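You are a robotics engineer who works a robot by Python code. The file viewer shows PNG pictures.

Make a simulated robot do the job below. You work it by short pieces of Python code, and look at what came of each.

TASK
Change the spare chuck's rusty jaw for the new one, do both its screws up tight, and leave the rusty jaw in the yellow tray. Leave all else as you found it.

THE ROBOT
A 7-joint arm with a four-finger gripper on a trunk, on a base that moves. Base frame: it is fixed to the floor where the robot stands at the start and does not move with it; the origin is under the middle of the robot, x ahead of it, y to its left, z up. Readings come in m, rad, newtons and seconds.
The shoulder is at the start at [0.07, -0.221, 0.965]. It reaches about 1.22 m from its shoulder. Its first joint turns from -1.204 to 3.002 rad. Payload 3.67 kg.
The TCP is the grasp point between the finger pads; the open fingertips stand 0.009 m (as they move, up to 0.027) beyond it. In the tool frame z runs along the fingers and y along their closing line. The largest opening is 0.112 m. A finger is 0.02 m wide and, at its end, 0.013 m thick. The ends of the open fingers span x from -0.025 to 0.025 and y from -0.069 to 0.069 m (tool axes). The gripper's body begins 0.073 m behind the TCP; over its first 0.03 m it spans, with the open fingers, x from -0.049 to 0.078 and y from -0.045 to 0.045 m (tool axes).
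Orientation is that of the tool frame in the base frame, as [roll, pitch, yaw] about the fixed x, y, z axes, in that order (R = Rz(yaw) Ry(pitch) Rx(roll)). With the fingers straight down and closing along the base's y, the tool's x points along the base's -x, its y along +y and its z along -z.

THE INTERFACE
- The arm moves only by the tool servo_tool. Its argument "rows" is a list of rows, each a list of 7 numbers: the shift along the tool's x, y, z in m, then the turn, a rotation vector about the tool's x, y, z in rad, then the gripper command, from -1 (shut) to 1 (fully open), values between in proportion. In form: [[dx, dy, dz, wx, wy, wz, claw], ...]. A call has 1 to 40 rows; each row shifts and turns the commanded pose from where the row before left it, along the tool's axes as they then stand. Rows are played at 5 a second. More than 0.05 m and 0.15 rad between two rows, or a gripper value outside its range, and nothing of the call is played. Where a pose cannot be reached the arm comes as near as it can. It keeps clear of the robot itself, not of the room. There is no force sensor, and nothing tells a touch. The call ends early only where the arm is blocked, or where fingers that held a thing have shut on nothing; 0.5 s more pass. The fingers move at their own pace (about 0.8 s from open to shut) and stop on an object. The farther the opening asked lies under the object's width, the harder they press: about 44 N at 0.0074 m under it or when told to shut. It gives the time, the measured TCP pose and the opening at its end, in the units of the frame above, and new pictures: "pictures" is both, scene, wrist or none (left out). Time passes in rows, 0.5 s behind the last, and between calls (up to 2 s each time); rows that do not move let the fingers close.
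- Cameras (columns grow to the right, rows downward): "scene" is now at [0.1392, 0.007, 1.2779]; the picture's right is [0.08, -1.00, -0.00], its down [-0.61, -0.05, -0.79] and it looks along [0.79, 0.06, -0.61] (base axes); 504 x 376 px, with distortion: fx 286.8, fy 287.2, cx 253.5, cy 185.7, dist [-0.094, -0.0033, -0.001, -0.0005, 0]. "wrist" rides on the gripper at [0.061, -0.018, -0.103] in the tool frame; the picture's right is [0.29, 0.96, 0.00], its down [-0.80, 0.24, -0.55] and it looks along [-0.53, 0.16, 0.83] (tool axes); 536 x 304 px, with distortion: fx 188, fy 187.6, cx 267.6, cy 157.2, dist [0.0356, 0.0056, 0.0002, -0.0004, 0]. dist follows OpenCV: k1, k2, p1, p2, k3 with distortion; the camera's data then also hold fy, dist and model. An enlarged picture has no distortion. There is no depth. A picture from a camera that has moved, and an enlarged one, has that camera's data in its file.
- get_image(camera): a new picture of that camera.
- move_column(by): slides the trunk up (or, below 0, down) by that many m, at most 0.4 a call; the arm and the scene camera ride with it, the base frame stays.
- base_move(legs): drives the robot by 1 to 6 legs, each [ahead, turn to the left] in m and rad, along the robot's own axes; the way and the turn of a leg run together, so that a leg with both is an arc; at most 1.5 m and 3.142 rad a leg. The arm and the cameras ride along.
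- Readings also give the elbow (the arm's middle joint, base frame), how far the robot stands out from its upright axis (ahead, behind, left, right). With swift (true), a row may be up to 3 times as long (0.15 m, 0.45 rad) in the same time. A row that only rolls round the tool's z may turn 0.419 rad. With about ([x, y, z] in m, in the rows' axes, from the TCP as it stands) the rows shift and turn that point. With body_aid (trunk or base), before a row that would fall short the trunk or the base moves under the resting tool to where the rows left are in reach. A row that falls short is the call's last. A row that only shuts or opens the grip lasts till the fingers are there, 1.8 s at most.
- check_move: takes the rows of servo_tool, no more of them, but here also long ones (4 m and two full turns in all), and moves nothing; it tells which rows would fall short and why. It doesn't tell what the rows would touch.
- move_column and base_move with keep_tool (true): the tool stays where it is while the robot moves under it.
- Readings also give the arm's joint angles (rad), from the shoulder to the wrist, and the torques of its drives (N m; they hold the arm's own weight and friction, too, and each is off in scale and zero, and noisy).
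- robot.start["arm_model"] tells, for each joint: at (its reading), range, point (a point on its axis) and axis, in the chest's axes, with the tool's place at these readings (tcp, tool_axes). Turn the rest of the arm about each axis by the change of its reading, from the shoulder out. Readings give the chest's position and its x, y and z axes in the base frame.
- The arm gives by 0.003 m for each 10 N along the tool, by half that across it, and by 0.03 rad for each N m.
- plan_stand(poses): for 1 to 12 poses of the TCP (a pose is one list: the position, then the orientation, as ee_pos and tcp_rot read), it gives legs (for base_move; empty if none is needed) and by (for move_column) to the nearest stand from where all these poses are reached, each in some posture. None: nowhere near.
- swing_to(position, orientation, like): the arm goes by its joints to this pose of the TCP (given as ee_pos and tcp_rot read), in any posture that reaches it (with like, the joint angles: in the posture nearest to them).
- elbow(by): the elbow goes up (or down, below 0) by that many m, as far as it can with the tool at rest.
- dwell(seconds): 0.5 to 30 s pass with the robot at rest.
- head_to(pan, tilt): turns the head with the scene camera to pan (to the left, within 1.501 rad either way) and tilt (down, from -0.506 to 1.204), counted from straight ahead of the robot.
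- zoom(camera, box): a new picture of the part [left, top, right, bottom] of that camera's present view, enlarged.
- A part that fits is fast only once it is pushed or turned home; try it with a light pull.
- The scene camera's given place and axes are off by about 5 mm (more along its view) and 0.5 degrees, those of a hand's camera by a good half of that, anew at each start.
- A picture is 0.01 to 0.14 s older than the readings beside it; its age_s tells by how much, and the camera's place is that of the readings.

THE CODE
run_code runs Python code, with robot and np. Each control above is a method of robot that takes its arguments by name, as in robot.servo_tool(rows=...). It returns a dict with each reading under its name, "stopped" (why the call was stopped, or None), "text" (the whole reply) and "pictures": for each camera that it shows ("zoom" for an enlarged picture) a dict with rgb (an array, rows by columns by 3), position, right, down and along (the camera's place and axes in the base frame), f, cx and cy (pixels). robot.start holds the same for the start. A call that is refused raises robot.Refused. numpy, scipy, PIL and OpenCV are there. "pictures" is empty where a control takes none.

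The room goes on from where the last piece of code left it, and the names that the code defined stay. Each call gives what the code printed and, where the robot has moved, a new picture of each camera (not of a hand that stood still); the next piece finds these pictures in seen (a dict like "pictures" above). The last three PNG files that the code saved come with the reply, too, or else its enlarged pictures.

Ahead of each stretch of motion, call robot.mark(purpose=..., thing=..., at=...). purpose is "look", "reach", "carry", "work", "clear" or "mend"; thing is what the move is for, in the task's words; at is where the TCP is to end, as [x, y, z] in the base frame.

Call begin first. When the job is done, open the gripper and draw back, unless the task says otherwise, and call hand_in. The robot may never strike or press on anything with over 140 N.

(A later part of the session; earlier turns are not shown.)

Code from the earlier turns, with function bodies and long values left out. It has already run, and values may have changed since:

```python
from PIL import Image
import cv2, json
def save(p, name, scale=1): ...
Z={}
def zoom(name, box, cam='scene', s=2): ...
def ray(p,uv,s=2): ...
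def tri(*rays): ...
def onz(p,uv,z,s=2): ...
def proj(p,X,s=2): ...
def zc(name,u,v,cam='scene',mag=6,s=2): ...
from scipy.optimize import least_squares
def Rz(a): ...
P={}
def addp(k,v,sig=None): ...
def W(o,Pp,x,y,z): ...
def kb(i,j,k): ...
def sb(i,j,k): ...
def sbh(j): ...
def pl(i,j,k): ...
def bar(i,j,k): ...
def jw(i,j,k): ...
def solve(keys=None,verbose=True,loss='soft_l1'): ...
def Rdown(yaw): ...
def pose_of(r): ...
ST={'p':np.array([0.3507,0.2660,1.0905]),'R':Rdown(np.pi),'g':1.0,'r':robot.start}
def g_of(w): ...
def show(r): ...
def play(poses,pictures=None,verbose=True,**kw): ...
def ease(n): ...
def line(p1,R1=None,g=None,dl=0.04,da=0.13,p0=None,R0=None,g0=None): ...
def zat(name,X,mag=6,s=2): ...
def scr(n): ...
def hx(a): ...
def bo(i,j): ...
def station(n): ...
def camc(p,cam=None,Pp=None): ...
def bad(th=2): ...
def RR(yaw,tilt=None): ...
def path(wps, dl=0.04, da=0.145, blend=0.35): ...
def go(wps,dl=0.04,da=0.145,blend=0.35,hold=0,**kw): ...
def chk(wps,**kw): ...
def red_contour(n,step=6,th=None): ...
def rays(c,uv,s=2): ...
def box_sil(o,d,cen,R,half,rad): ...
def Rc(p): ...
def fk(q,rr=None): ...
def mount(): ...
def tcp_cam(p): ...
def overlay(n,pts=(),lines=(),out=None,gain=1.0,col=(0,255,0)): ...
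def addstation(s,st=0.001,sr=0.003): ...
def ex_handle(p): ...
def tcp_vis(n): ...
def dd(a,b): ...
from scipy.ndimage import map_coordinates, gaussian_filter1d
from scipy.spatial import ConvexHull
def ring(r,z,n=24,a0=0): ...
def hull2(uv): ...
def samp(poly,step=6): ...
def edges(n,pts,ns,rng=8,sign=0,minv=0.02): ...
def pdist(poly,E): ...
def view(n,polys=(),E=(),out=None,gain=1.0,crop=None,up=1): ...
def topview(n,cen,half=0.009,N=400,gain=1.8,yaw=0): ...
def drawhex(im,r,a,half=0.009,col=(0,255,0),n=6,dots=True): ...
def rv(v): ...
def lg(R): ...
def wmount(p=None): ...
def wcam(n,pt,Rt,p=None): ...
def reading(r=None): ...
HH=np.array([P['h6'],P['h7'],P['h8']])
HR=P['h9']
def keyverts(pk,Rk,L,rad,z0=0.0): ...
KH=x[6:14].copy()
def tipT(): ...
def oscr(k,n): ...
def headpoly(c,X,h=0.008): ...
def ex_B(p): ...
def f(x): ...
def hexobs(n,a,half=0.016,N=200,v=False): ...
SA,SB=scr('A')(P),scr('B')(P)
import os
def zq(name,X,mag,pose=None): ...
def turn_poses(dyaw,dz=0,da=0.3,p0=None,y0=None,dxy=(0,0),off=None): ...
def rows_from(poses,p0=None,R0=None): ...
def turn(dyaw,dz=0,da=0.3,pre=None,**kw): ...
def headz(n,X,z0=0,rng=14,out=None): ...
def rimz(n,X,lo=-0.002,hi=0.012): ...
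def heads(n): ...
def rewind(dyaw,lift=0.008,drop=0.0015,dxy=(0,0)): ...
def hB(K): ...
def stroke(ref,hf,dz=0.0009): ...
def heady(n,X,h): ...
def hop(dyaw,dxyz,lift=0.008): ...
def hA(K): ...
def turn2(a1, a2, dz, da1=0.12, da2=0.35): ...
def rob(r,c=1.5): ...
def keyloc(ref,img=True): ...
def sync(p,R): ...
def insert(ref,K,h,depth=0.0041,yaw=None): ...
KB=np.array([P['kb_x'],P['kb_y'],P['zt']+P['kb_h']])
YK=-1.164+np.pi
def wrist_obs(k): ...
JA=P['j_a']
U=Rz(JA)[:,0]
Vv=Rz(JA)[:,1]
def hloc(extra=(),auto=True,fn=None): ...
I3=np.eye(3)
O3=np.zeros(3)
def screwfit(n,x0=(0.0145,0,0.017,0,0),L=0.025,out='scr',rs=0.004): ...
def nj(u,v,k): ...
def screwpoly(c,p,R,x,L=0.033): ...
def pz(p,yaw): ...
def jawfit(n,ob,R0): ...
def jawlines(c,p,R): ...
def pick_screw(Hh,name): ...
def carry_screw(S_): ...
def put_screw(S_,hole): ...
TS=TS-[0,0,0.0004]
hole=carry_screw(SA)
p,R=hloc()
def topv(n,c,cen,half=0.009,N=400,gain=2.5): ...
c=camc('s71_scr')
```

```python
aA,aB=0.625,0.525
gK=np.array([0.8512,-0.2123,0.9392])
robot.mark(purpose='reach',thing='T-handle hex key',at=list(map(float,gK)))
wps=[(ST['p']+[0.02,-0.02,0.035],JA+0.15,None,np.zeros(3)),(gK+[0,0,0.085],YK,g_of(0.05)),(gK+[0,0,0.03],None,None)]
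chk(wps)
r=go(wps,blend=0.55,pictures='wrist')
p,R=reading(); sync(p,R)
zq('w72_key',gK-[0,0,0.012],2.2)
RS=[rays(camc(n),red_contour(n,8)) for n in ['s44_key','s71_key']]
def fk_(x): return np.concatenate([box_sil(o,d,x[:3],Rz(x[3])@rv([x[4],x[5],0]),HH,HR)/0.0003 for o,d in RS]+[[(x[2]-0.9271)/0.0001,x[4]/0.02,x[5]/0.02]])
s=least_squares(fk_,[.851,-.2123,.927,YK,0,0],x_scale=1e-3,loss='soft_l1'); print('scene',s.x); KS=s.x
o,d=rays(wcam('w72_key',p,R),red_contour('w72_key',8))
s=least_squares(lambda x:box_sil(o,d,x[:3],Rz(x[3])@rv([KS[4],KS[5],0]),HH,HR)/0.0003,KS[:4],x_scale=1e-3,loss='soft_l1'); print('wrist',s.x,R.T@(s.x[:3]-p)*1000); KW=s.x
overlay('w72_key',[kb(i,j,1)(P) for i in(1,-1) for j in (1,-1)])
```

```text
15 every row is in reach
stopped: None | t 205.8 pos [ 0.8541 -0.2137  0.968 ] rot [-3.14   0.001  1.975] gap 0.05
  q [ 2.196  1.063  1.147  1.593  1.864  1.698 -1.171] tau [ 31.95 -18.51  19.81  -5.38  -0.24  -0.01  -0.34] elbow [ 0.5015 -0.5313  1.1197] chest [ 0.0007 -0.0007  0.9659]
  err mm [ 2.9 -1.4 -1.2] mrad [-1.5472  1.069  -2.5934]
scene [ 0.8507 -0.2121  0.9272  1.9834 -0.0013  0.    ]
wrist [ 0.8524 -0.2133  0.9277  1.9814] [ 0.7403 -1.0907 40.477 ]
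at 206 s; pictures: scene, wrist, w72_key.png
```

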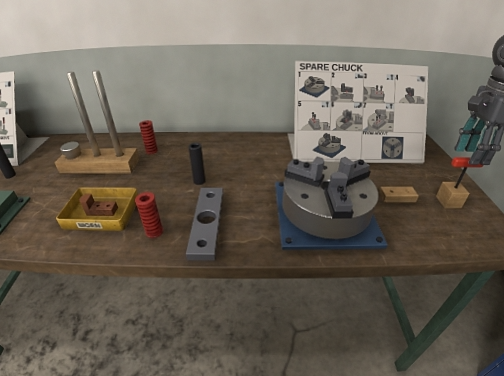

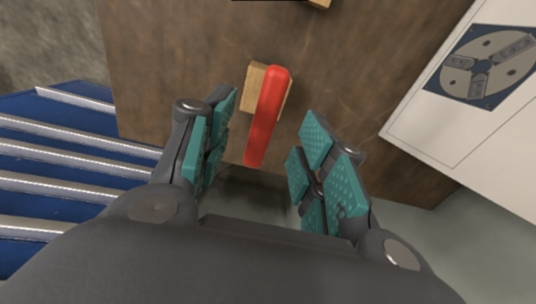

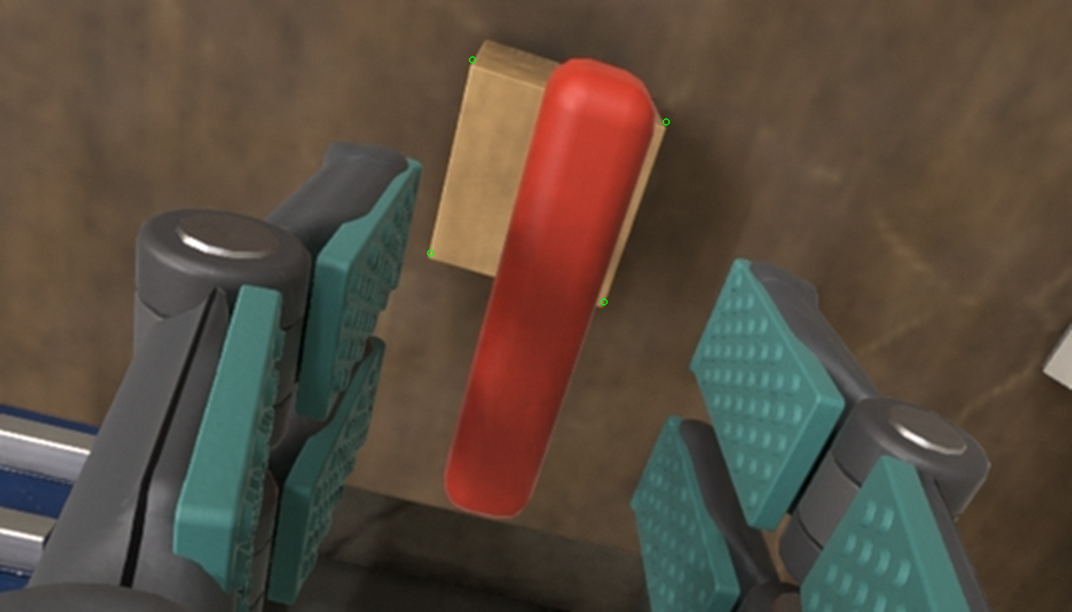

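```python
zq('s72_scr',(SA+SB)/2,12)
r=go([(KW[:3]+[0,0,0.012],KW[3],g_of(0.03),ST['tilt']*0.5)],dl=0.011,pictures='wrist')
p,R=reading(); sync(p,R); zq('w73_key',gK-[0,0,0.012],2.0)
o,d=rays(wcam('w73_key',p,R),red_contour('w73_key',8))
s=least_squares(lambda x:box_sil(o,d,x[:3],Rz(x[3])@rv([KS[4],KS[5],0]),HH,HR)/0.0003,KW,x_scale=1e-3,loss='soft_l1'); e=R.T@(s.x[:3]-p); print(e*1000,s.x[3]-ST['yaw'],ST['tilt'])
if np.abs(e[:2]).max()<0.003:
    r=go([(p+R@[e[0],e[1],0],None,g_of(0.022))],verbose=False)
    r=go([(ST['p'],None,-1)],hold=1,pictures='wrist')
    robot.mark(purpose='carry',thing='hex key to the outer screw of the new jaw',at=list(map(float,SA+[0,0,0.14])))
    r=go([(ST['p']+[0,0,0.075],None,None)],dl=0.02,pictures='wrist')
    zc('w74_key',255,135,'wrist',2); zc('w74_tip',262,95,'wrist',6)
    c=camc('s72_scr'); view('s72_scr',[headpoly(c,SA+[0,0,0.005]),headpoly(c,SB+[0,0,0.005])],gain=1.5); print(heads('s72_scr'))
```

```text
stopped: None | t 207.6 pos [ 0.8515 -0.2133  0.9404] rot [-3.141 -0.001  1.985] gap 0.0305
  q [ 2.175  1.079  1.133  1.623  1.85   1.662 -1.169] tau [ 30.84 -18.07  19.91  -5.08  -0.32  -0.08  -0.34] elbow [ 0.5009 -0.534   1.1083] chest [ 0.0008 -0.0007  0.9659]
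  err mm [-0.8751  0.0132  0.7418] mrad [1.4049 0.0644 3.5782]
[-0.365   1.3625 13.2344] -0.002144489803868721 [0.0007 0.0015 0.    ]
stopped: None | t 210.5 pos [ 0.8524 -0.2128  0.9395] rot [-3.138 -0.002  1.983] gap 0.0178
  q [ 2.175  1.077  1.131  1.62   1.85   1.662 -1.173] tau [ 30.04 -18.86  19.3   -4.69  -0.12  -0.27  -0.33] elbow [ 0.5007 -0.5334  1.1089] chest [ 0.0006 -0.0007  0.966 ]
  err mm [-0.2663 -0.3414 -0.5388] mrad [-0.3161  2.6136 -1.4721]
stopped: None | t 212.0 pos [ 0.8525 -0.2134  1.0145] rot [-3.138 -0.004  1.983] gap 0.0178
  q [ 2.231  1.04   1.176  1.548  1.89   1.765 -1.19 ] tau [ 32.11 -18.54  19.16  -5.77  -0.41  -0.05  -0.38] elbow [ 0.4963 -0.5249  1.1371] chest [ 0.0008 -0.001   0.965 ]
  err mm [-0.1663 -0.9414 -0.5388] mrad [ 1.5158  3.4162 -1.4696]
(np.float64(4.5), np.float64(4.6))
at 212 s; pictures: scene, wrist, w74_key.png, w74_tip.png, s72_scr.png
```

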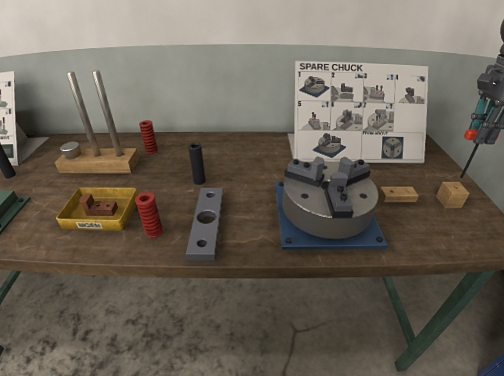

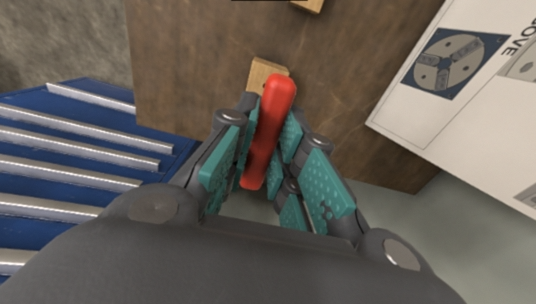

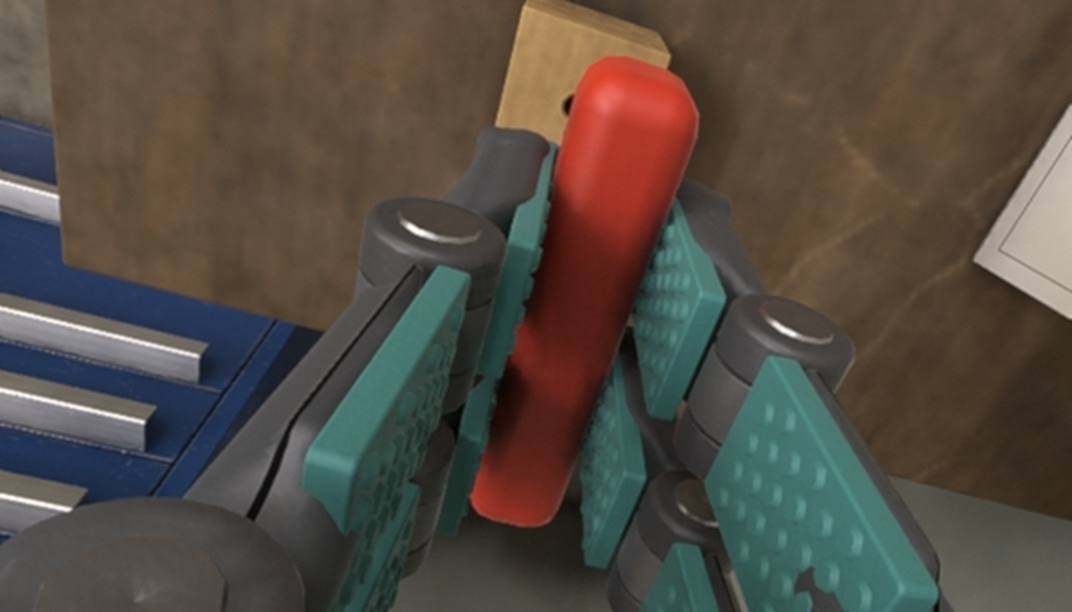

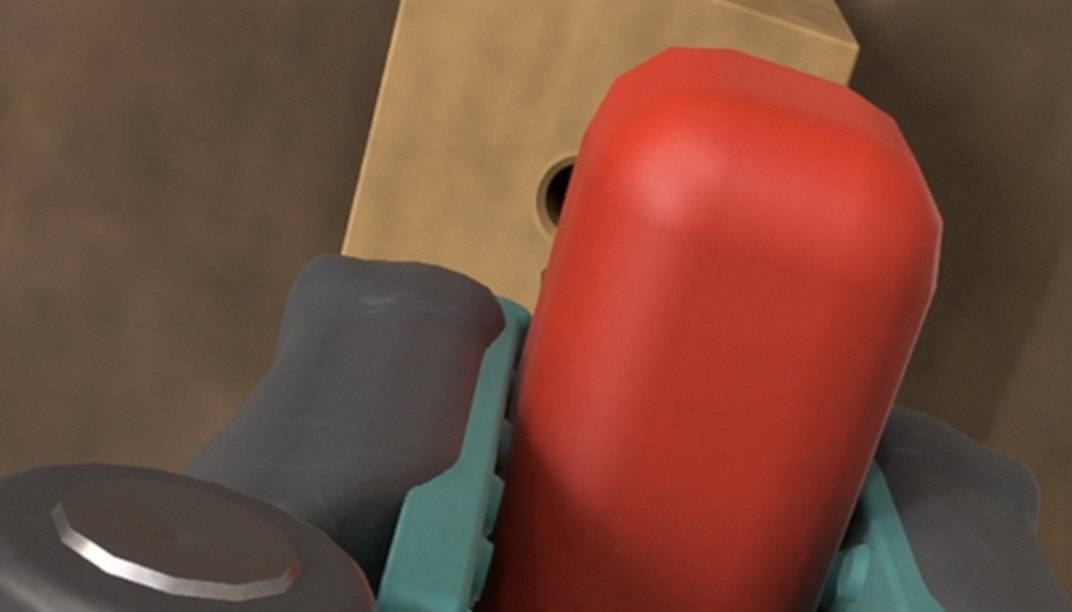

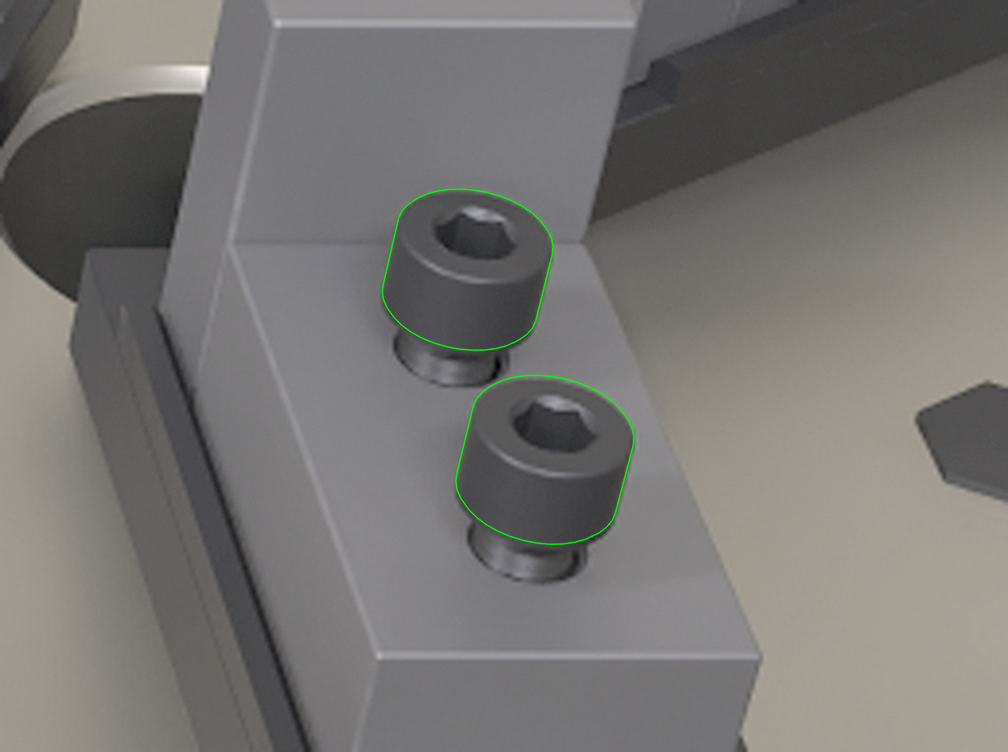

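```python
def wkeyfit(n1,n2,corner):
    c=red_contour(n1,6); c=c[ConvexHull(c).vertices]; o,d=rays(wcam(n1,O3,I3),c); w2=wcam(n2,O3,I3)
    s=least_squares(lambda x:np.r_[rob(box_sil(o,d,x[:3],rv(x[3:]),HH,HR)/0.0003),(proj(w2,x[:3]+rv(x[3:])@[0,-KH[7],KH[6]])-corner)/1.0,x[3:]/0.02],KH[:6],x_scale=1e-3); return s.x
a=wkeyfit('w6_key','w6_tip',(539,264)); b=wkeyfit('w74_key','w74_tip',(542.5,272)); print(a*1000,b*1000,KH*1000)
KH_old=KH.copy(); KH[:6]+=b-a; print(tipT()*1000)
sync(*reading())
yA=aA-np.pi/2+5*np.pi/3
tgt=SA+[0,0,0.005+0.006]-Rdown(yA)@tipT()
wps=[([0.81,-0.17,1.10],ST['yaw']+0.4,None,np.zeros(3)),(tgt+[0,-0.003,0.035],yA,None),(tgt,None,None)]
chk(wps)
r=go(wps,dl=0.035,blend=0.5,pictures='wrist')
K=keyloc(SA)
```

```text
[ 0.4888  0.1352 11.2744  6.1659 -1.0336 -2.4366] [-0.1278 -0.4175 13.3832 -3.927  -6.1514  5.5324] [  0.075   -0.1169  11.747    4.5957   0.1108   5.3798 120.4789   3.4716]
[ -1.1493  -0.0114 134.3314]
19 every row is in reach
stopped: None | t 216.4 pos [0.5959 0.0585 1.0692] rot [-3.14   0.002 -1.991] gap 0.0178
  q [ 2.199  0.782  1.494  1.969  2.124  1.733 -2.758] tau [31.15 -7.68 17.28 -9.62 -0.3  -0.03 -0.33] elbow [ 0.5488 -0.4112  1.1948] chest [ 0.0007 -0.0008  0.9645]
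  err mm [ 1.1499  1.9006 -0.3701] mrad [ 1.174  -2.2712  1.9923]
#70 hex 2 tip-ref [ 1.01  0.86 10.78] axis [-0.2  6.7] tcp-cmd [ 0.7  0.9 -0.2  0.8 -2.6  2.2] inhand [ 0.5  0.8 -0. ]
at 216 s; pictures: scene, wrist, tip.png
```

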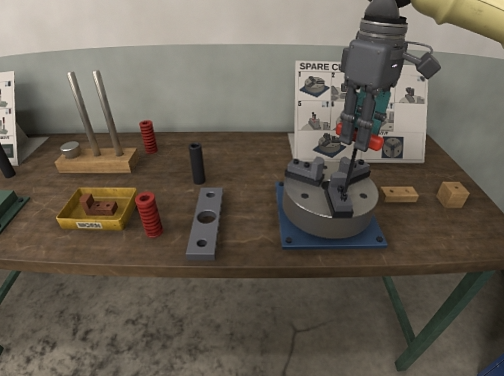

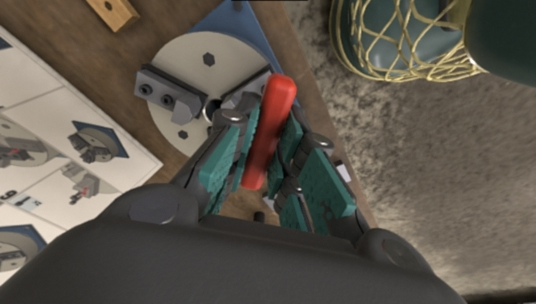

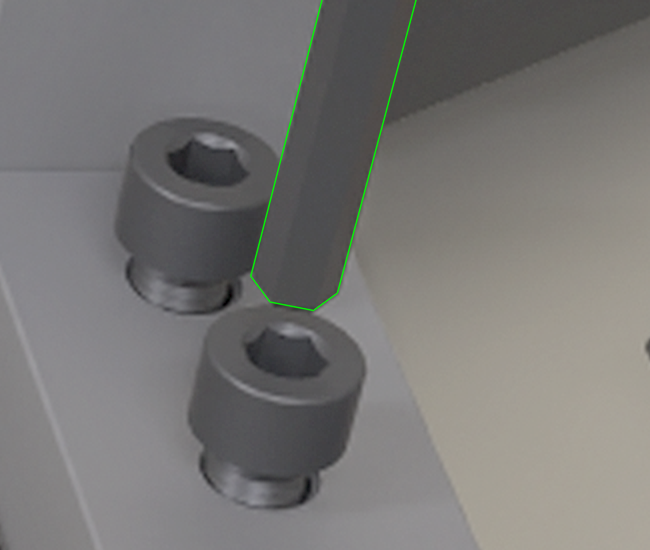

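```python
_play=play
def play(poses,**kw):
    try: return _play(poses,**kw)
    except robot.Refused as ex:
        if 'farther than a row' in str(ex) and not kw.get('swift') and len(poses)<=40:
            print('(as swift rows)'); return _play(poses,swift=True,**kw)
        raise
robot.mark(purpose='work',thing='outer screw of the new jaw',at=list(map(float,SA+[0,0,0.13])))
K,d=insert(SA-[0.0002,0,0],K,0.0048,0.0043,yaw=yA)
if d>0.0025:
    r=turn2(-0.5,-5*np.pi/3+0.5,-0.0011)
    K=keyloc(SA); print(heads(f"s{K['k']}_tip"))
```

```text
#71 hex 2 tip-ref [ 0.41 -0.06  0.24] axis [ 1.8 12. ] tcp-cmd [-0.3 -0.8 -0.3  6.4 -3.8 -6.3] inhand [ 0.6  1.3 -0.1]
depth 4.56 tau [29.07, -6.67, 15.54, -8.34, -0.35, 0.38, -0.33]
stopped: None | t 221.9 pos [0.5954 0.056  1.0581] rot [-3.138  0.001 -0.954] gap 0.0178
  q [2.688 0.625 0.85  1.986 2.379 1.368 2.218] tau [ 23.31  -9.51  11.77 -11.68  -0.54   0.35  -0.35] elbow [ 0.426  -0.3919  1.3479] chest [-0.0003 -0.0003  0.9656]
  err mm [-0.4013 -0.8038  0.0871] mrad [ 2.6715 -1.5511 -8.2046]
#72 hex 1 tip-ref [ 0.13  0.12 -1.03] axis [-4.4  4.9] tcp-cmd [-0.2 -0.5 -0.4  3.9 -2.  -9. ] inhand [ 0.   0.2 -0.1]
(np.float64(3.3), np.float64(4.5))
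at 222 s; pictures: scene, wrist, tip.png
```

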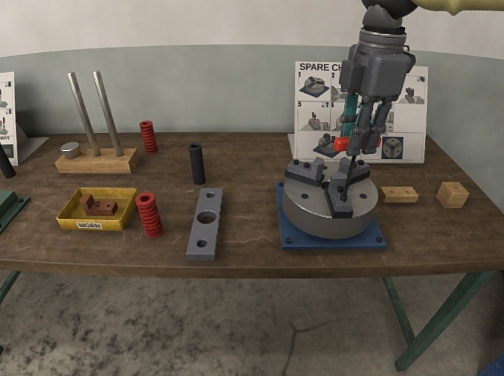

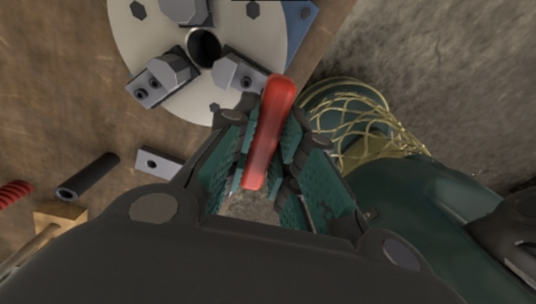

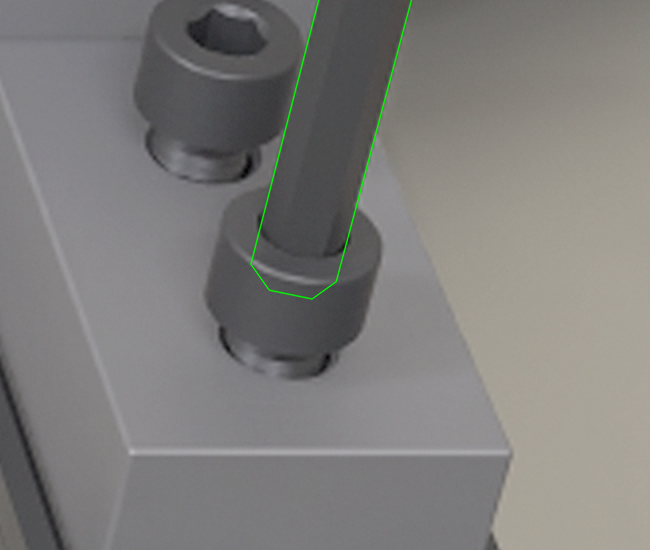

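```python
KH[3]+=0.0005; KH[4]+=0.0008
HOFF=0.0002
def stroke_in(ref,a=5*np.pi/3+0.05):
    r=rewind(5*np.pi/3+0.05)
    K=keyloc(ref,img='hover'); h=rimz(f"s{K['k']}_tip",ref)+HOFF; print('head',round(h*1000,2))
    K,d=insert(ref-[0.0002,0,0],K,h,0.0042)
    if d<0.0025: return K,None
    r=turn(-a,-0.00125*a/2/np.pi,0.35)
    K=keyloc(ref); print(heads(f"s{K['k']}_tip")); return K,h
K,h=stroke_in(SA)
if h is not None: K,h=stroke_in(SA)
```

```text
stopped: None | t 226.7 pos [0.5967 0.0572 1.0643] rot [-3.142 -0.001 -1.951] gap 0.0178
  q [ 2.025  0.784  1.696  1.979  2.058  1.838 -2.733] tau [32.22 -4.58 17.32 -7.96 -0.31 -0.08 -0.34] elbow [ 0.5768 -0.3989  1.1438] chest [ 0.0001 -0.0005  0.966 ]
  err mm [ 1.9058  0.4558 -0.2121] mrad [-1.0124  1.5355 -8.0065]
#73 hex 2 tip-ref [ 0.5  -0.76  4.62] axis [-3.1  3.4] tcp-cmd [ 0.5 -0.5 -1.3 -1.8  0.9 -6.7] inhand [ 0.3  0.7 -0. ]
head 3.7
#74 hex 2 tip-ref [ 0.28 -0.14  0.36] axis [0.3 8.7] tcp-cmd [-0.4 -0.7  0.8  3.3 -3.3  1. ] inhand [-0.  -0.1 -0. ]
depth 3.34 tau [31.81, -3.76, 17.2, -7.44, -0.17, 0.49, -0.39]
stopped: None | t 232.0 pos [0.5965 0.0558 1.0569] rot [-3.137  0.006 -0.95 ] gap 0.0178
  q [2.655 0.651 0.895 1.99  2.353 1.393 2.241] tau [ 26.09  -9.85  13.8  -13.05  -0.5    0.89  -0.4 ] elbow [ 0.437  -0.3952  1.3363] chest [0.0008 0.     0.9653]
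  err mm [ 0.6972 -1.1227 -0.1469] mrad [ 8.0342 -0.2908  2.4418]
#75 hex 1 tip-ref [ 0.05  0.07 -1.74] axis [-4.4  8.9] tcp-cmd [-0.2 -1.2 -0.2  8.9 -2.1  2.3] inhand [-0.   0.1  0. ]
(np.float64(2.45), np.float64(4.65))
stopped: None | t 236.4 pos [0.5955 0.0561 1.0645] rot [ 3.139  0.001 -1.95 ] gap 0.0178
  q [ 2.061  0.787  1.653  1.979  2.073  1.813 -2.745] tau [31.65 -5.66 17.19 -8.4  -0.22  0.01 -0.28] elbow [ 0.5696 -0.4062  1.1541] chest [0.0011 0.     0.9654]
  err mm [ 0.7047 -0.7699  0.953 ] mrad [ 2.3708  2.0021 -0.346 ]
#76 hex 2 tip-ref [-0.34 -0.37  4.63] axis [-3.9  6.1] tcp-cmd [-0.2 -0.6 -0.3  1.2  0.8  0.1] inhand [ 0.2  0.4 -0. ]
head 2.65
#77 hex 2 tip-ref [ 0.26  0.28 -1.24] axis [-3.   4.8] tcp-cmd [ 0.   0.4  0.3 -1.6 -0.2 -2. ] inhand [-0.1 -0.3 -0. ]
depth 3.89 tau [32.17, -4.64, 17.17, -8.15, -0.13, -0.08, -0.38]
stopped: None | t 241.5 pos [0.596  0.0572 1.0563] rot [-3.138  0.002 -0.95 ] gap 0.0178
  q [2.66  0.644 0.888 1.99  2.356 1.388 2.239] tau [ 26.76  -9.76  14.05 -12.14  -0.35   0.34  -0.32] elbow [ 0.4379 -0.3923  1.3399] chest [ 0.0017 -0.0002  0.9648]
  err mm [0.1707 0.4436 0.3166] mrad [ 3.4894 -2.0217  2.3537]
#78 hex 1 tip-ref [ 0.33 -0.12 -2.61] axis [-4.8  3.1] tcp-cmd [ 0.1 -0.4 -0.   4.  -2.   1.7] inhand [-0.9  1.4 -0. ]
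(np.float64(1.4), np.float64(4.6))
at 241 s; pictures: scene, wrist, hover.png, tip.png
```

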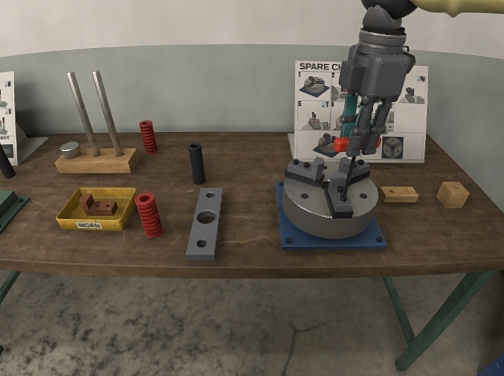

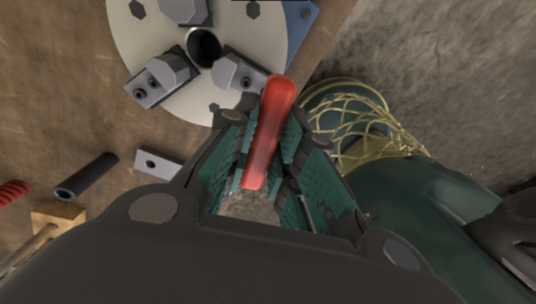

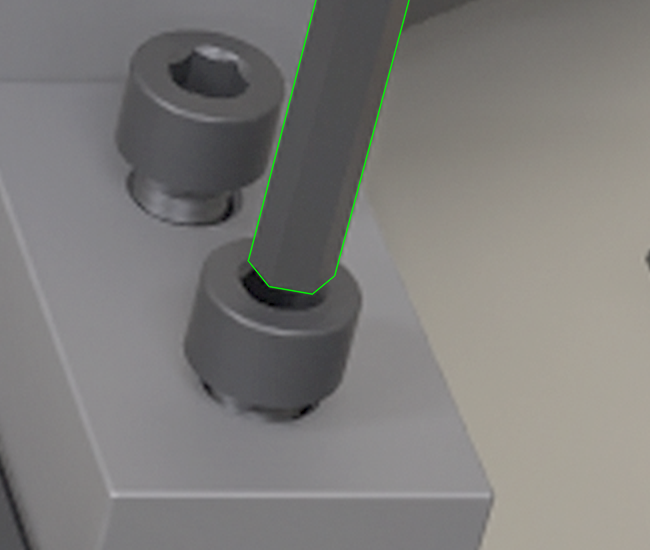

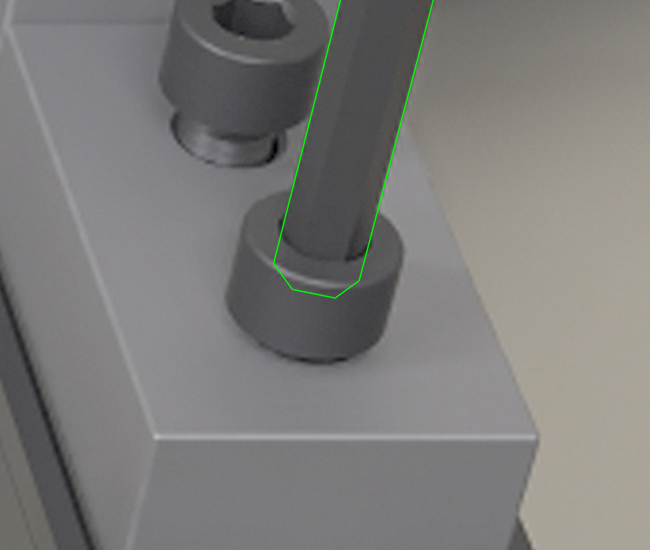

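```python
K,h=stroke_in(SA)
```

```text
stopped: None | t 245.6 pos [0.5942 0.0567 1.0635] rot [-3.139 -0.004 -1.953] gap 0.0178
  q [ 2.014  0.78   1.71   1.981  2.056  1.848 -2.723] tau [31.87 -5.11 16.51 -7.77 -0.41  0.   -0.34] elbow [ 0.5806 -0.3984  1.1408] chest [-0.0006  0.0003  0.9651]
  err mm [-0.6218 -0.0035  1.0164] mrad [-4.9026 -1.1795 -3.4388]
#79 hex 2 tip-ref [-1.19 -0.91  4.6 ] axis [-2.2  0.5] tcp-cmd [-1.3 -0.2  0.7 -5.9 -1.  -2.5] inhand [-0.1 -0.4 -0. ]
head 1.55
#80 hex 2 tip-ref [ 0.61  0.16 -2.61] axis [-7.8  6.7] tcp-cmd [ 1.1 -0.2  0.   2.1  5.  -0.1] inhand [-0.1 -0.6  0. ]
depth 4.16 tau [31.39, -4.97, 16.09, -7.12, -0.4, -0.27, -0.29]
stopped: None | t 250.8 pos [0.5957 0.0566 1.0538] rot [ 3.14   0.002 -0.954] gap 0.0178
  q [2.667 0.637 0.873 1.988 2.365 1.379 2.231] tau [ 25.59  -9.08  13.61 -12.89  -0.49  -0.12  -0.46] elbow [ 0.4346 -0.3911  1.3403] chest [-0.0003  0.0003  0.965 ]
  err mm [-0.0669 -0.3318 -1.1001] mrad [2.4216 2.6808 0.836 ]
#81 hex 1 tip-ref [ 0.43 -0.07 -3.92] axis [-7.6  1.1] tcp-cmd [ 0.6 -0.3 -0.2  4.   1.4  1.8] inhand [-1.   1.5 -0.1]
(np.float64(0.35), np.float64(4.55))
at 251 s; pictures: scene, wrist, hover.png, tip.png
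```

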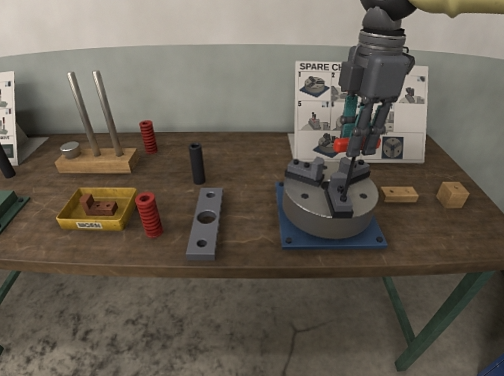

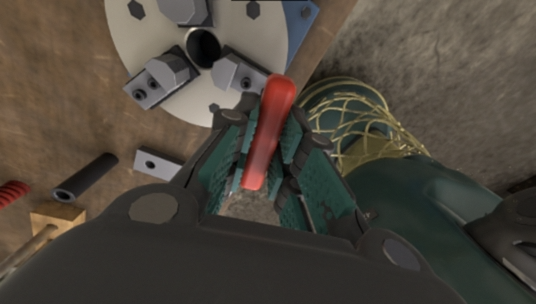

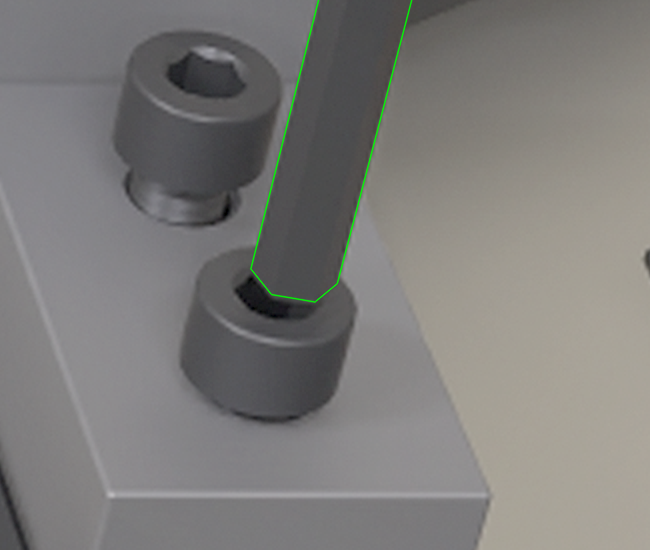

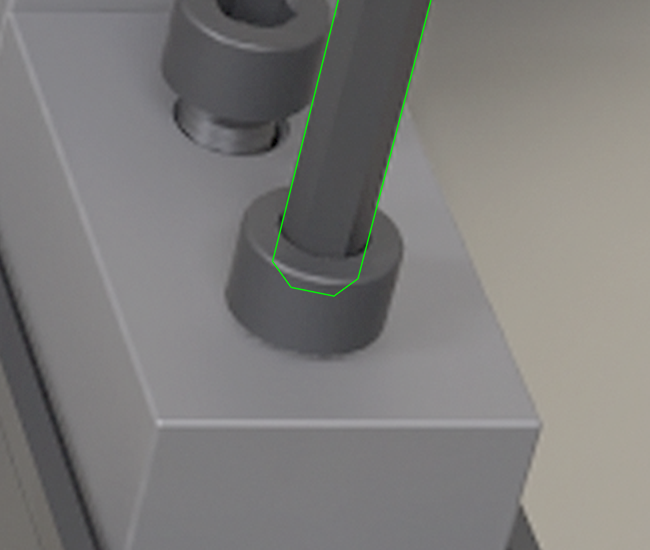

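```python
def yaw_now(r):
    p,R=reading(r); R0=rv(ST['tilt']).T@R; y=np.arctan2(R0[1,0],R0[0,0]); return ST['yaw']+(y-ST['yaw']+np.pi)%(2*np.pi)-np.pi
def tstep(a,da=0.14):
    r=turn(-a,-0.00125*a/2/np.pi,da,verbose=False); y=yaw_now(r); tau=r['joint torques'][6]+0.35
    print(f"turned {np.degrees(YS-y):.1f} deg  lag {(y-ST['yaw'])*1000:.0f} mrad  torque {tau:.2f}  gap {r['finger_gap']}  stopped {r['stopped']}"); return r,tau,y
r=rewind(5*np.pi/3+0.05)
K=keyloc(SA,img='hover'); h=rimz(f"s{K['k']}_tip",SA)+HOFF; print('head',round(h*1000,2))
K,d=insert(SA-[0.0002,0,0],K,h,0.0046)
if d>0.0025:
    YS=ST['yaw']; r,tau,y=tstep(1.7,0.25)
    while tau<0.25 and not r['stopped'] and YS-ST['yaw']<5.1:
        r,tau,y=tstep(0.145,0.146)
    K=keyloc(SA); print(heads(f"s{K['k']}_tip"))
```

```text
stopped: None | t 255.2 pos [0.5955 0.0572 1.0612] rot [ 3.135  0.002 -1.95 ] gap 0.0178
  q [ 2.026  0.787  1.691  1.983  2.059  1.826 -2.731] tau [31.82 -5.3  17.37 -7.84 -0.21 -0.21 -0.31] elbow [ 0.5787 -0.4023  1.1424] chest [-0.0002  0.0003  0.965 ]
  err mm [ 0.7407  0.3186 -0.2   ] mrad [6.0141 5.6056 2.0364]
#82 hex 2 tip-ref [-0.29  1.32  1.98] axis [-6.5 12.7] tcp-cmd [ 0.2  0.2 -0.8  7.7  3.8  0.8] inhand [-0.3 -0.9 -0. ]
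head 0.5
#83 hex 2 tip-ref [ 0.81 -0.1  -3.65] axis [-3.7  5.7] tcp-cmd [ 0.6  0.2  0.4 -2.9 -0.4 -0.6] inhand [-0.3 -0.9 -0.1]
depth 4.15 tau [31.99, -4.7, 16.92, -7.62, -0.56, 0.03, -0.38]
turned 97.1 deg  lag 4 mrad  torque 0.02  gap 0.0178  stopped None
turned 105.6 deg  lag 2 mrad  torque 0.03  gap 0.0178  stopped None
turned 114.0 deg  lag 1 mrad  torque 0.01  gap 0.0178  stopped None
turned 122.4 deg  lag -2 mrad  torque 0.00  gap 0.0178  stopped None
turned 130.6 deg  lag 1 mrad  torque -0.02  gap 0.0178  stopped None
turned 138.8 deg  lag 2 mrad  torque 0.02  gap 0.0178  stopped None
turned 147.2 deg  lag 0 mrad  torque -0.03  gap 0.0178  stopped None
turned 155.7 deg  lag -3 mrad  torque 0.01  gap 0.0178  stopped None
turned 163.7 deg  lag 3 mrad  torque -0.01  gap 0.0178  stopped None
turned 172.2 deg  lag -1 mrad  torque 0.05  gap 0.0178  stopped None
turned 180.6 deg  lag -1 mrad  torque -0.04  gap 0.0178  stopped None
turned 188.9 deg  lag -2 mrad  torque 0.04  gap 0.0178  stopped None
turned 197.0 deg  lag 2 mrad  torque 0.01  gap 0.0178  stopped None
turned 205.3 deg  lag 2 mrad  torque -0.06  gap 0.0178  stopped None
turned 213.9 deg  lag -4 mrad  torque 0.02  gap 0.0178  stopped None
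turned 222.0 deg  lag 0 mrad  torque 0.02  gap 0.0178  stopped None
turned 230.1 deg  lag 3 mrad  torque 0.04  gap 0.0178  stopped None
turned 238.4 deg  lag 4 mrad  torque 0.05  gap 0.0178  stopped None
turned 246.9 deg  lag 1 mrad  torque 0.03  gap 0.0178  stopped None
turned 255.1 deg  lag 3 mrad  torque 0.15  gap 0.0178  stopped None
turned 262.9 deg  lag 11 mrad  torque 0.22  gap 0.0178  stopped None
turned 270.9 deg  lag 17 mrad  torque 0.46  gap 0.0178  stopped None
#84 hex 2 tip-ref [ 0.22  0.   -4.64] axis [-5.4  0.6] tcp-cmd [ 0.  -0.   0.4  0.3 -1.4 18. ] inhand [ 1.5 -0.5 -0.4]
(np.float64(-0.55), np.float64(4.55))
at 272 s; pictures: scene, wrist, hover.png, tip.png
```

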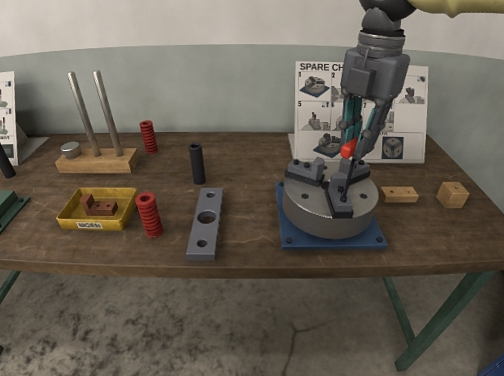

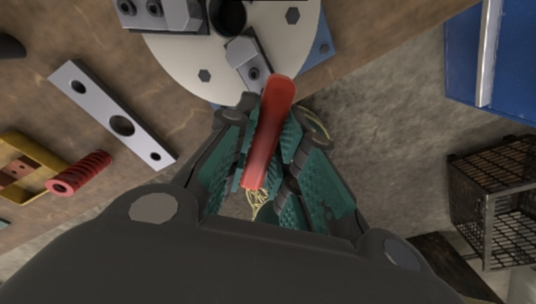

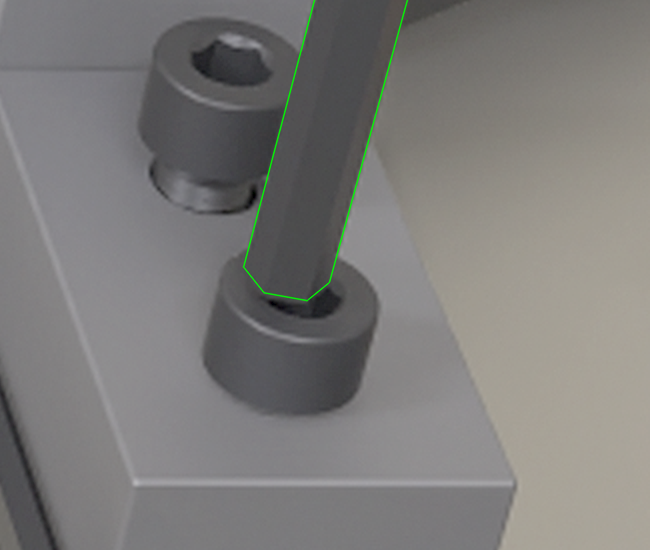

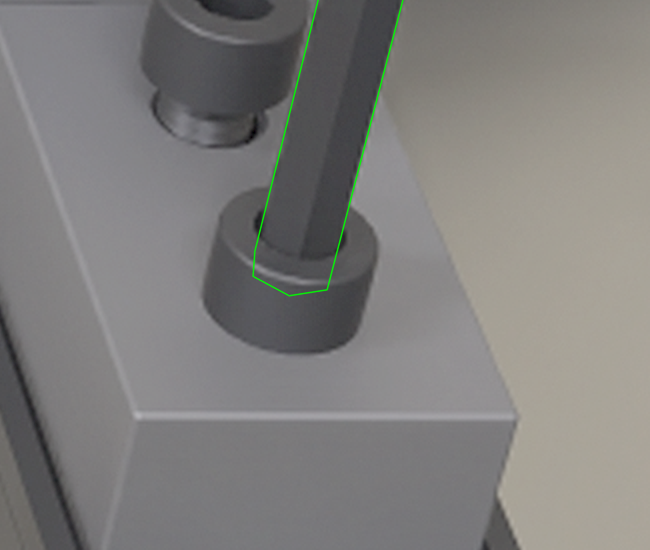

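```python
for i in range(6):
    y0=y; r,tau,y=tstep(0.09)
    if tau>1.3 or r['stopped'] or r['finger_gap']>0.0186 or (y0-y)<0.04: break
print(r['joint angles'],r["joints allow a turn about the tool's z of"])
K=keyloc(SA); print(heads(f"s{K['k']}_tip"))
```

```text
turned 276.0 deg  lag 18 mrad  torque 0.57  gap 0.0178  stopped None
turned 281.1 deg  lag 18 mrad  torque 0.69  gap 0.0178  stopped None
turned 285.9 deg  lag 25 mrad  torque 0.81  gap 0.0185  stopped None
turned 290.8 deg  lag 30 mrad  torque 0.80  gap 0.0185  stopped None
turned 296.0 deg  lag 29 mrad  torque 0.99  gap 0.0185  stopped None
turned 300.6 deg  lag 38 mrad  torque 1.05  gap 0.0185  stopped None
[2.672, 0.63, 0.867, 1.988, 2.367, 1.377, 2.19] [1.047, -5.585]
#85 hex 0 tip-ref [ 0.25 -0.07 -4.38] axis [-4.7 -0.6] tcp-cmd [-0.1  0.4  0.8 -3.3 -2.7 38.6] inhand [ 0.5 -0.3 -0.3]
(np.float64(-0.45), np.float64(4.7))
at 276 s; pictures: scene, wrist, tip.png
```

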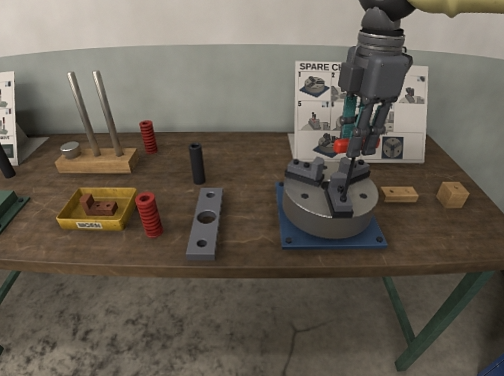

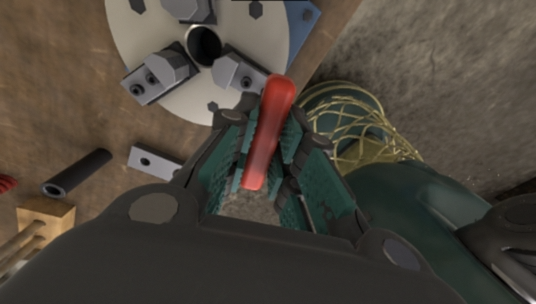

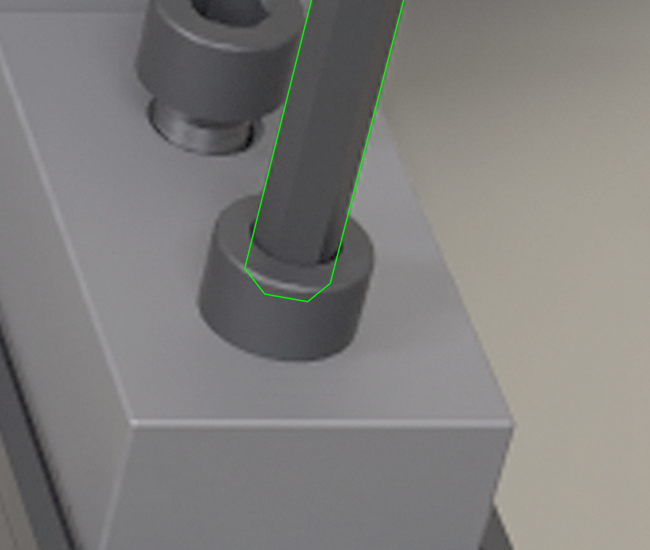

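```python
def inhand_yaw():
    Z['w_t']=robot.zoom(camera='wrist',box=[121,59,389,211])['pictures']['zoom']
    c=red_contour('w_t',6); c=c[ConvexHull(c).vertices]; o,d=rays(wcam('w_t',O3,I3),c)
    s=least_squares(lambda x:rob(box_sil(o,d,x[:3],rv([KH[3],KH[4],x[3]]),HH,HR)/0.0003,4),np.r_[KH[:3],KH[5]],x_scale=1e-3); return np.round((s.x-np.r_[KH[:3],KH[5]])*1000,1)
print(inhand_yaw())
for i in range(5):
    y0,t0=y,tau; r,tau,y=tstep(0.1); ih=inhand_yaw(); print('   in hand',ih)
    if tau>1.9 or tau<t0-0.15 or r['stopped'] or r['finger_gap']>0.0203 or (y0-y)<0.05 or abs(ih[3])>45: break
print(r['joint angles'],r["joints allow a turn about the tool's z of"])
K=keyloc(SA); print(heads(f"s{K['k']}_tip")); view('w_t');
```

```text
[ -0.3   0.9   0.3 -18.9]
turned 306.4 deg  lag 37 mrad  torque 1.19  gap 0.0185  stopped None
   in hand [ -0.4   0.9   0.3 -17.3]
turned 311.8 deg  lag 42 mrad  torque 1.30  gap 0.0185  stopped None
   in hand [ -0.3   0.8   0.3 -17.1]
turned 317.2 deg  lag 48 mrad  torque 1.26  gap 0.0185  stopped None
   in hand [ -0.3   1.    0.2 -22.8]
turned 322.7 deg  lag 52 mrad  torque 1.50  gap 0.0185  stopped None
   in hand [ -0.2   1.1   0.1 -24.8]
turned 328.4 deg  lag 53 mrad  torque 1.51  gap 0.0185  stopped None
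   in hand [ -0.2   1.   -0.1 -26.6]
[2.745, 0.576, 0.764, 1.99, 2.431, 1.318, 2.608] [0.698, -6.109]
#86 hex 2 tip-ref [ 0.44  0.16 -4.65] axis [-1.6  2.9] tcp-cmd [-0.2  0.6  0.6 -2.5 -5.1 54.7] inhand [ 0.1 -0.3 -0.2]
(np.float64(-0.55), np.float64(4.6))
at 279 s; pictures: scene, wrist, tip.png, w_t.png
```

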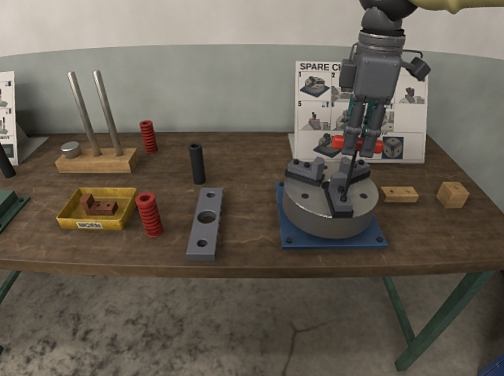

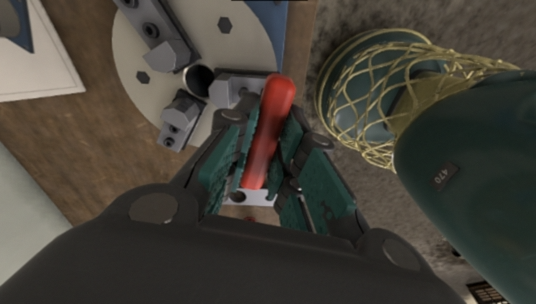

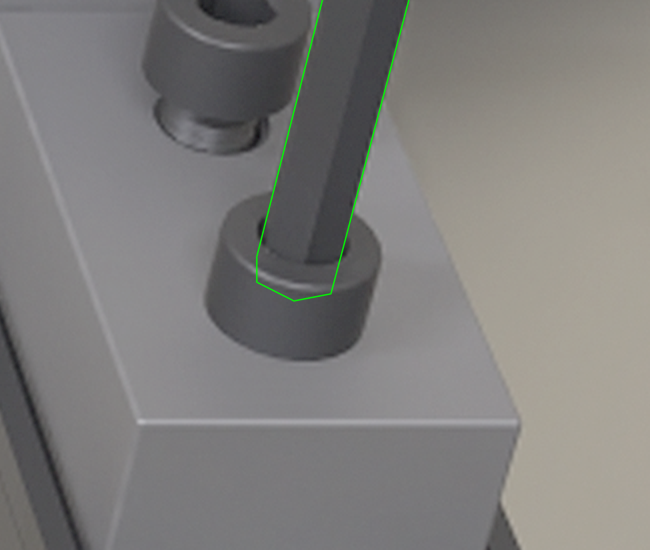

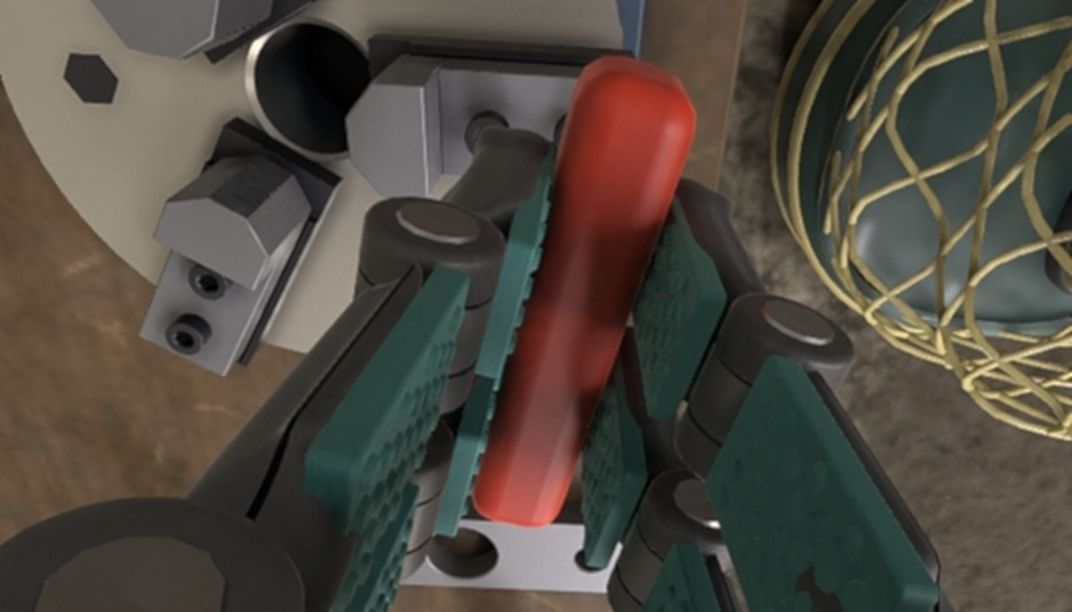

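```python
zq('s_a',SA,13); zc('w_a',262,93,'wrist',12)
r=turn(0.085,0,0.1,verbose=False); y=yaw_now(r); print(np.degrees(YS-y),(y-ST['yaw'])*1000,r['joint torques'][6]+0.35,r['finger_gap'],inhand_yaw())
zq('s_b',SA,13)
a=view('s_a',gain=1.8,crop=(380,260,640,480),up=2); b=view('s_b',gain=1.8,crop=(380,260,640,480),up=2); Image.fromarray(np.hstack([a,b])).save('a.png')
for n in ['s_a','s_b','w_a']: os.remove(n+'.png')
```

```text
326.73969519363396 -2.6834780916029644 0.13999999999999999 0.0185 [ -0.4   1.1   0.4 -17.8]
at 279 s; pictures: scene, wrist, a.png
```

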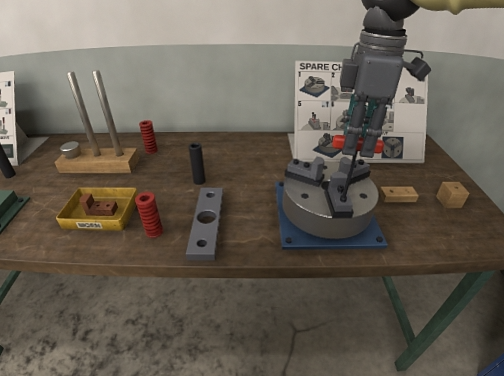

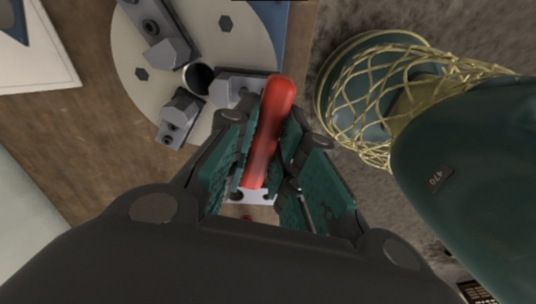

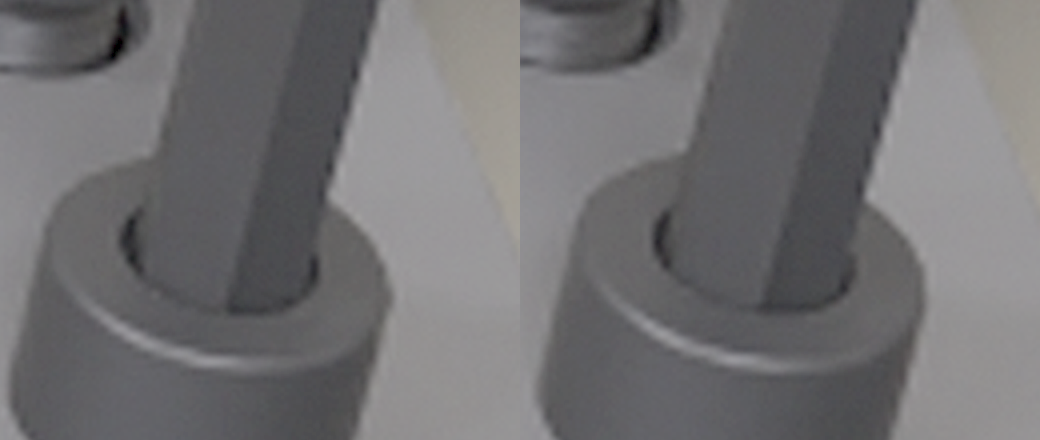

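```python
def prof(n,X,r,zs,a0r=(-0.6,0.6)):
    c=camc(n); im=Z[n]['rgb'].astype(float).mean(2); a0=np.arctan2(c['position'][1]-X[1],c['position'][0]-X[0]); a=a0+np.linspace(*a0r,120); v=[]
    for z in zs:
        u=proj(c,np.stack([r*np.cos(a),r*np.sin(a),0*a+z],1)+X,1); v.append(map_coordinates(im,[u[:,1],u[:,0]],order=1).mean())
    return np.array(v)
def rimz2(n,X):
    z0=rimz(n,X); zs=z0+np.arange(-0.0004,0.00041,0.00001); v=prof(n,X,0.00635,zs,(-0.7,0.2)); v=v-np.linspace(v[0],v[-1],len(v)); w=np.clip(v-v.max()*0.4,0,None); return (w*zs).sum()/w.sum()*1000
for nm in ['s0_screws']+[f's{k}_tip' for k in list(range(11,27))]+['s72_scr']+[f's{k}_tip' for k in range(70,87)]+['s_a','s_b']:
    a,b=rimz2(nm,SA),rimz2(nm,SB); print(nm,round(a,2),round(b,2),'B-A',round(b-a,3))
```

```text
s0_screws -0.18 -0.03 B-A 0.152
s11_tip 0.05 0.14 B-A 0.091
s12_tip -0.15 -0.0 B-A 0.15
s13_tip -0.2 0.12 B-A 0.322
s14_tip -0.11 1.04 B-A 1.151
s15_tip 0.12 1.29 B-A 1.168
s16_tip -0.16 0.98 B-A 1.141
s17_tip 0.08 2.23 B-A 2.143
s18_tip -0.22 1.99 B-A 2.205
s19_tip 0.07 2.22 B-A 2.15
s20_tip 0.08 3.29 B-A 3.213
s21_tip -0.17 3.09 B-A 3.267
s22_tip 0.19 3.34 B-A 3.152
s23_tip -0.16 4.14 B-A 4.301
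s24_tip 0.14 4.35 B-A 4.203
s25_tip 0.06 4.27 B-A 4.211
s26_tip 0.07 5.14 B-A 5.069
s72_scr 4.48 4.58 B-A 0.105
s70_tip 4.43 4.57 B-A 0.141
s71_tip 4.44 4.58 B-A 0.143
s72_tip 3.29 4.47 B-A 1.186
s73_tip 3.49 4.63 B-A 1.149
s74_tip 3.48 4.64 B-A 1.156
s75_tip 2.43 4.62 B-A 2.196
s76_tip 2.44 4.63 B-A 2.188
s77_tip 2.37 4.54 B-A 2.168
s78_tip 1.39 4.58 B-A 3.192
s79_tip 1.35 4.59 B-A 3.237
s80_tip 1.39 4.63 B-A 3.242
s81_tip 0.34 4.55 B-A 4.209
s82_tip 0.29 4.57 B-A 4.281
s83_tip 0.34 4.6 B-A 4.258
s84_tip -0.56 4.54 B-A 5.101
s85_tip -0.45 4.69 B-A 5.133
s86_tip -0.56 4.57 B-A 5.129
s_a -0.51 4.55 B-A 5.061
s_b -0.55 4.59 B-A 5.138
at 279 s; pictures: none, as the robot has not moved
```

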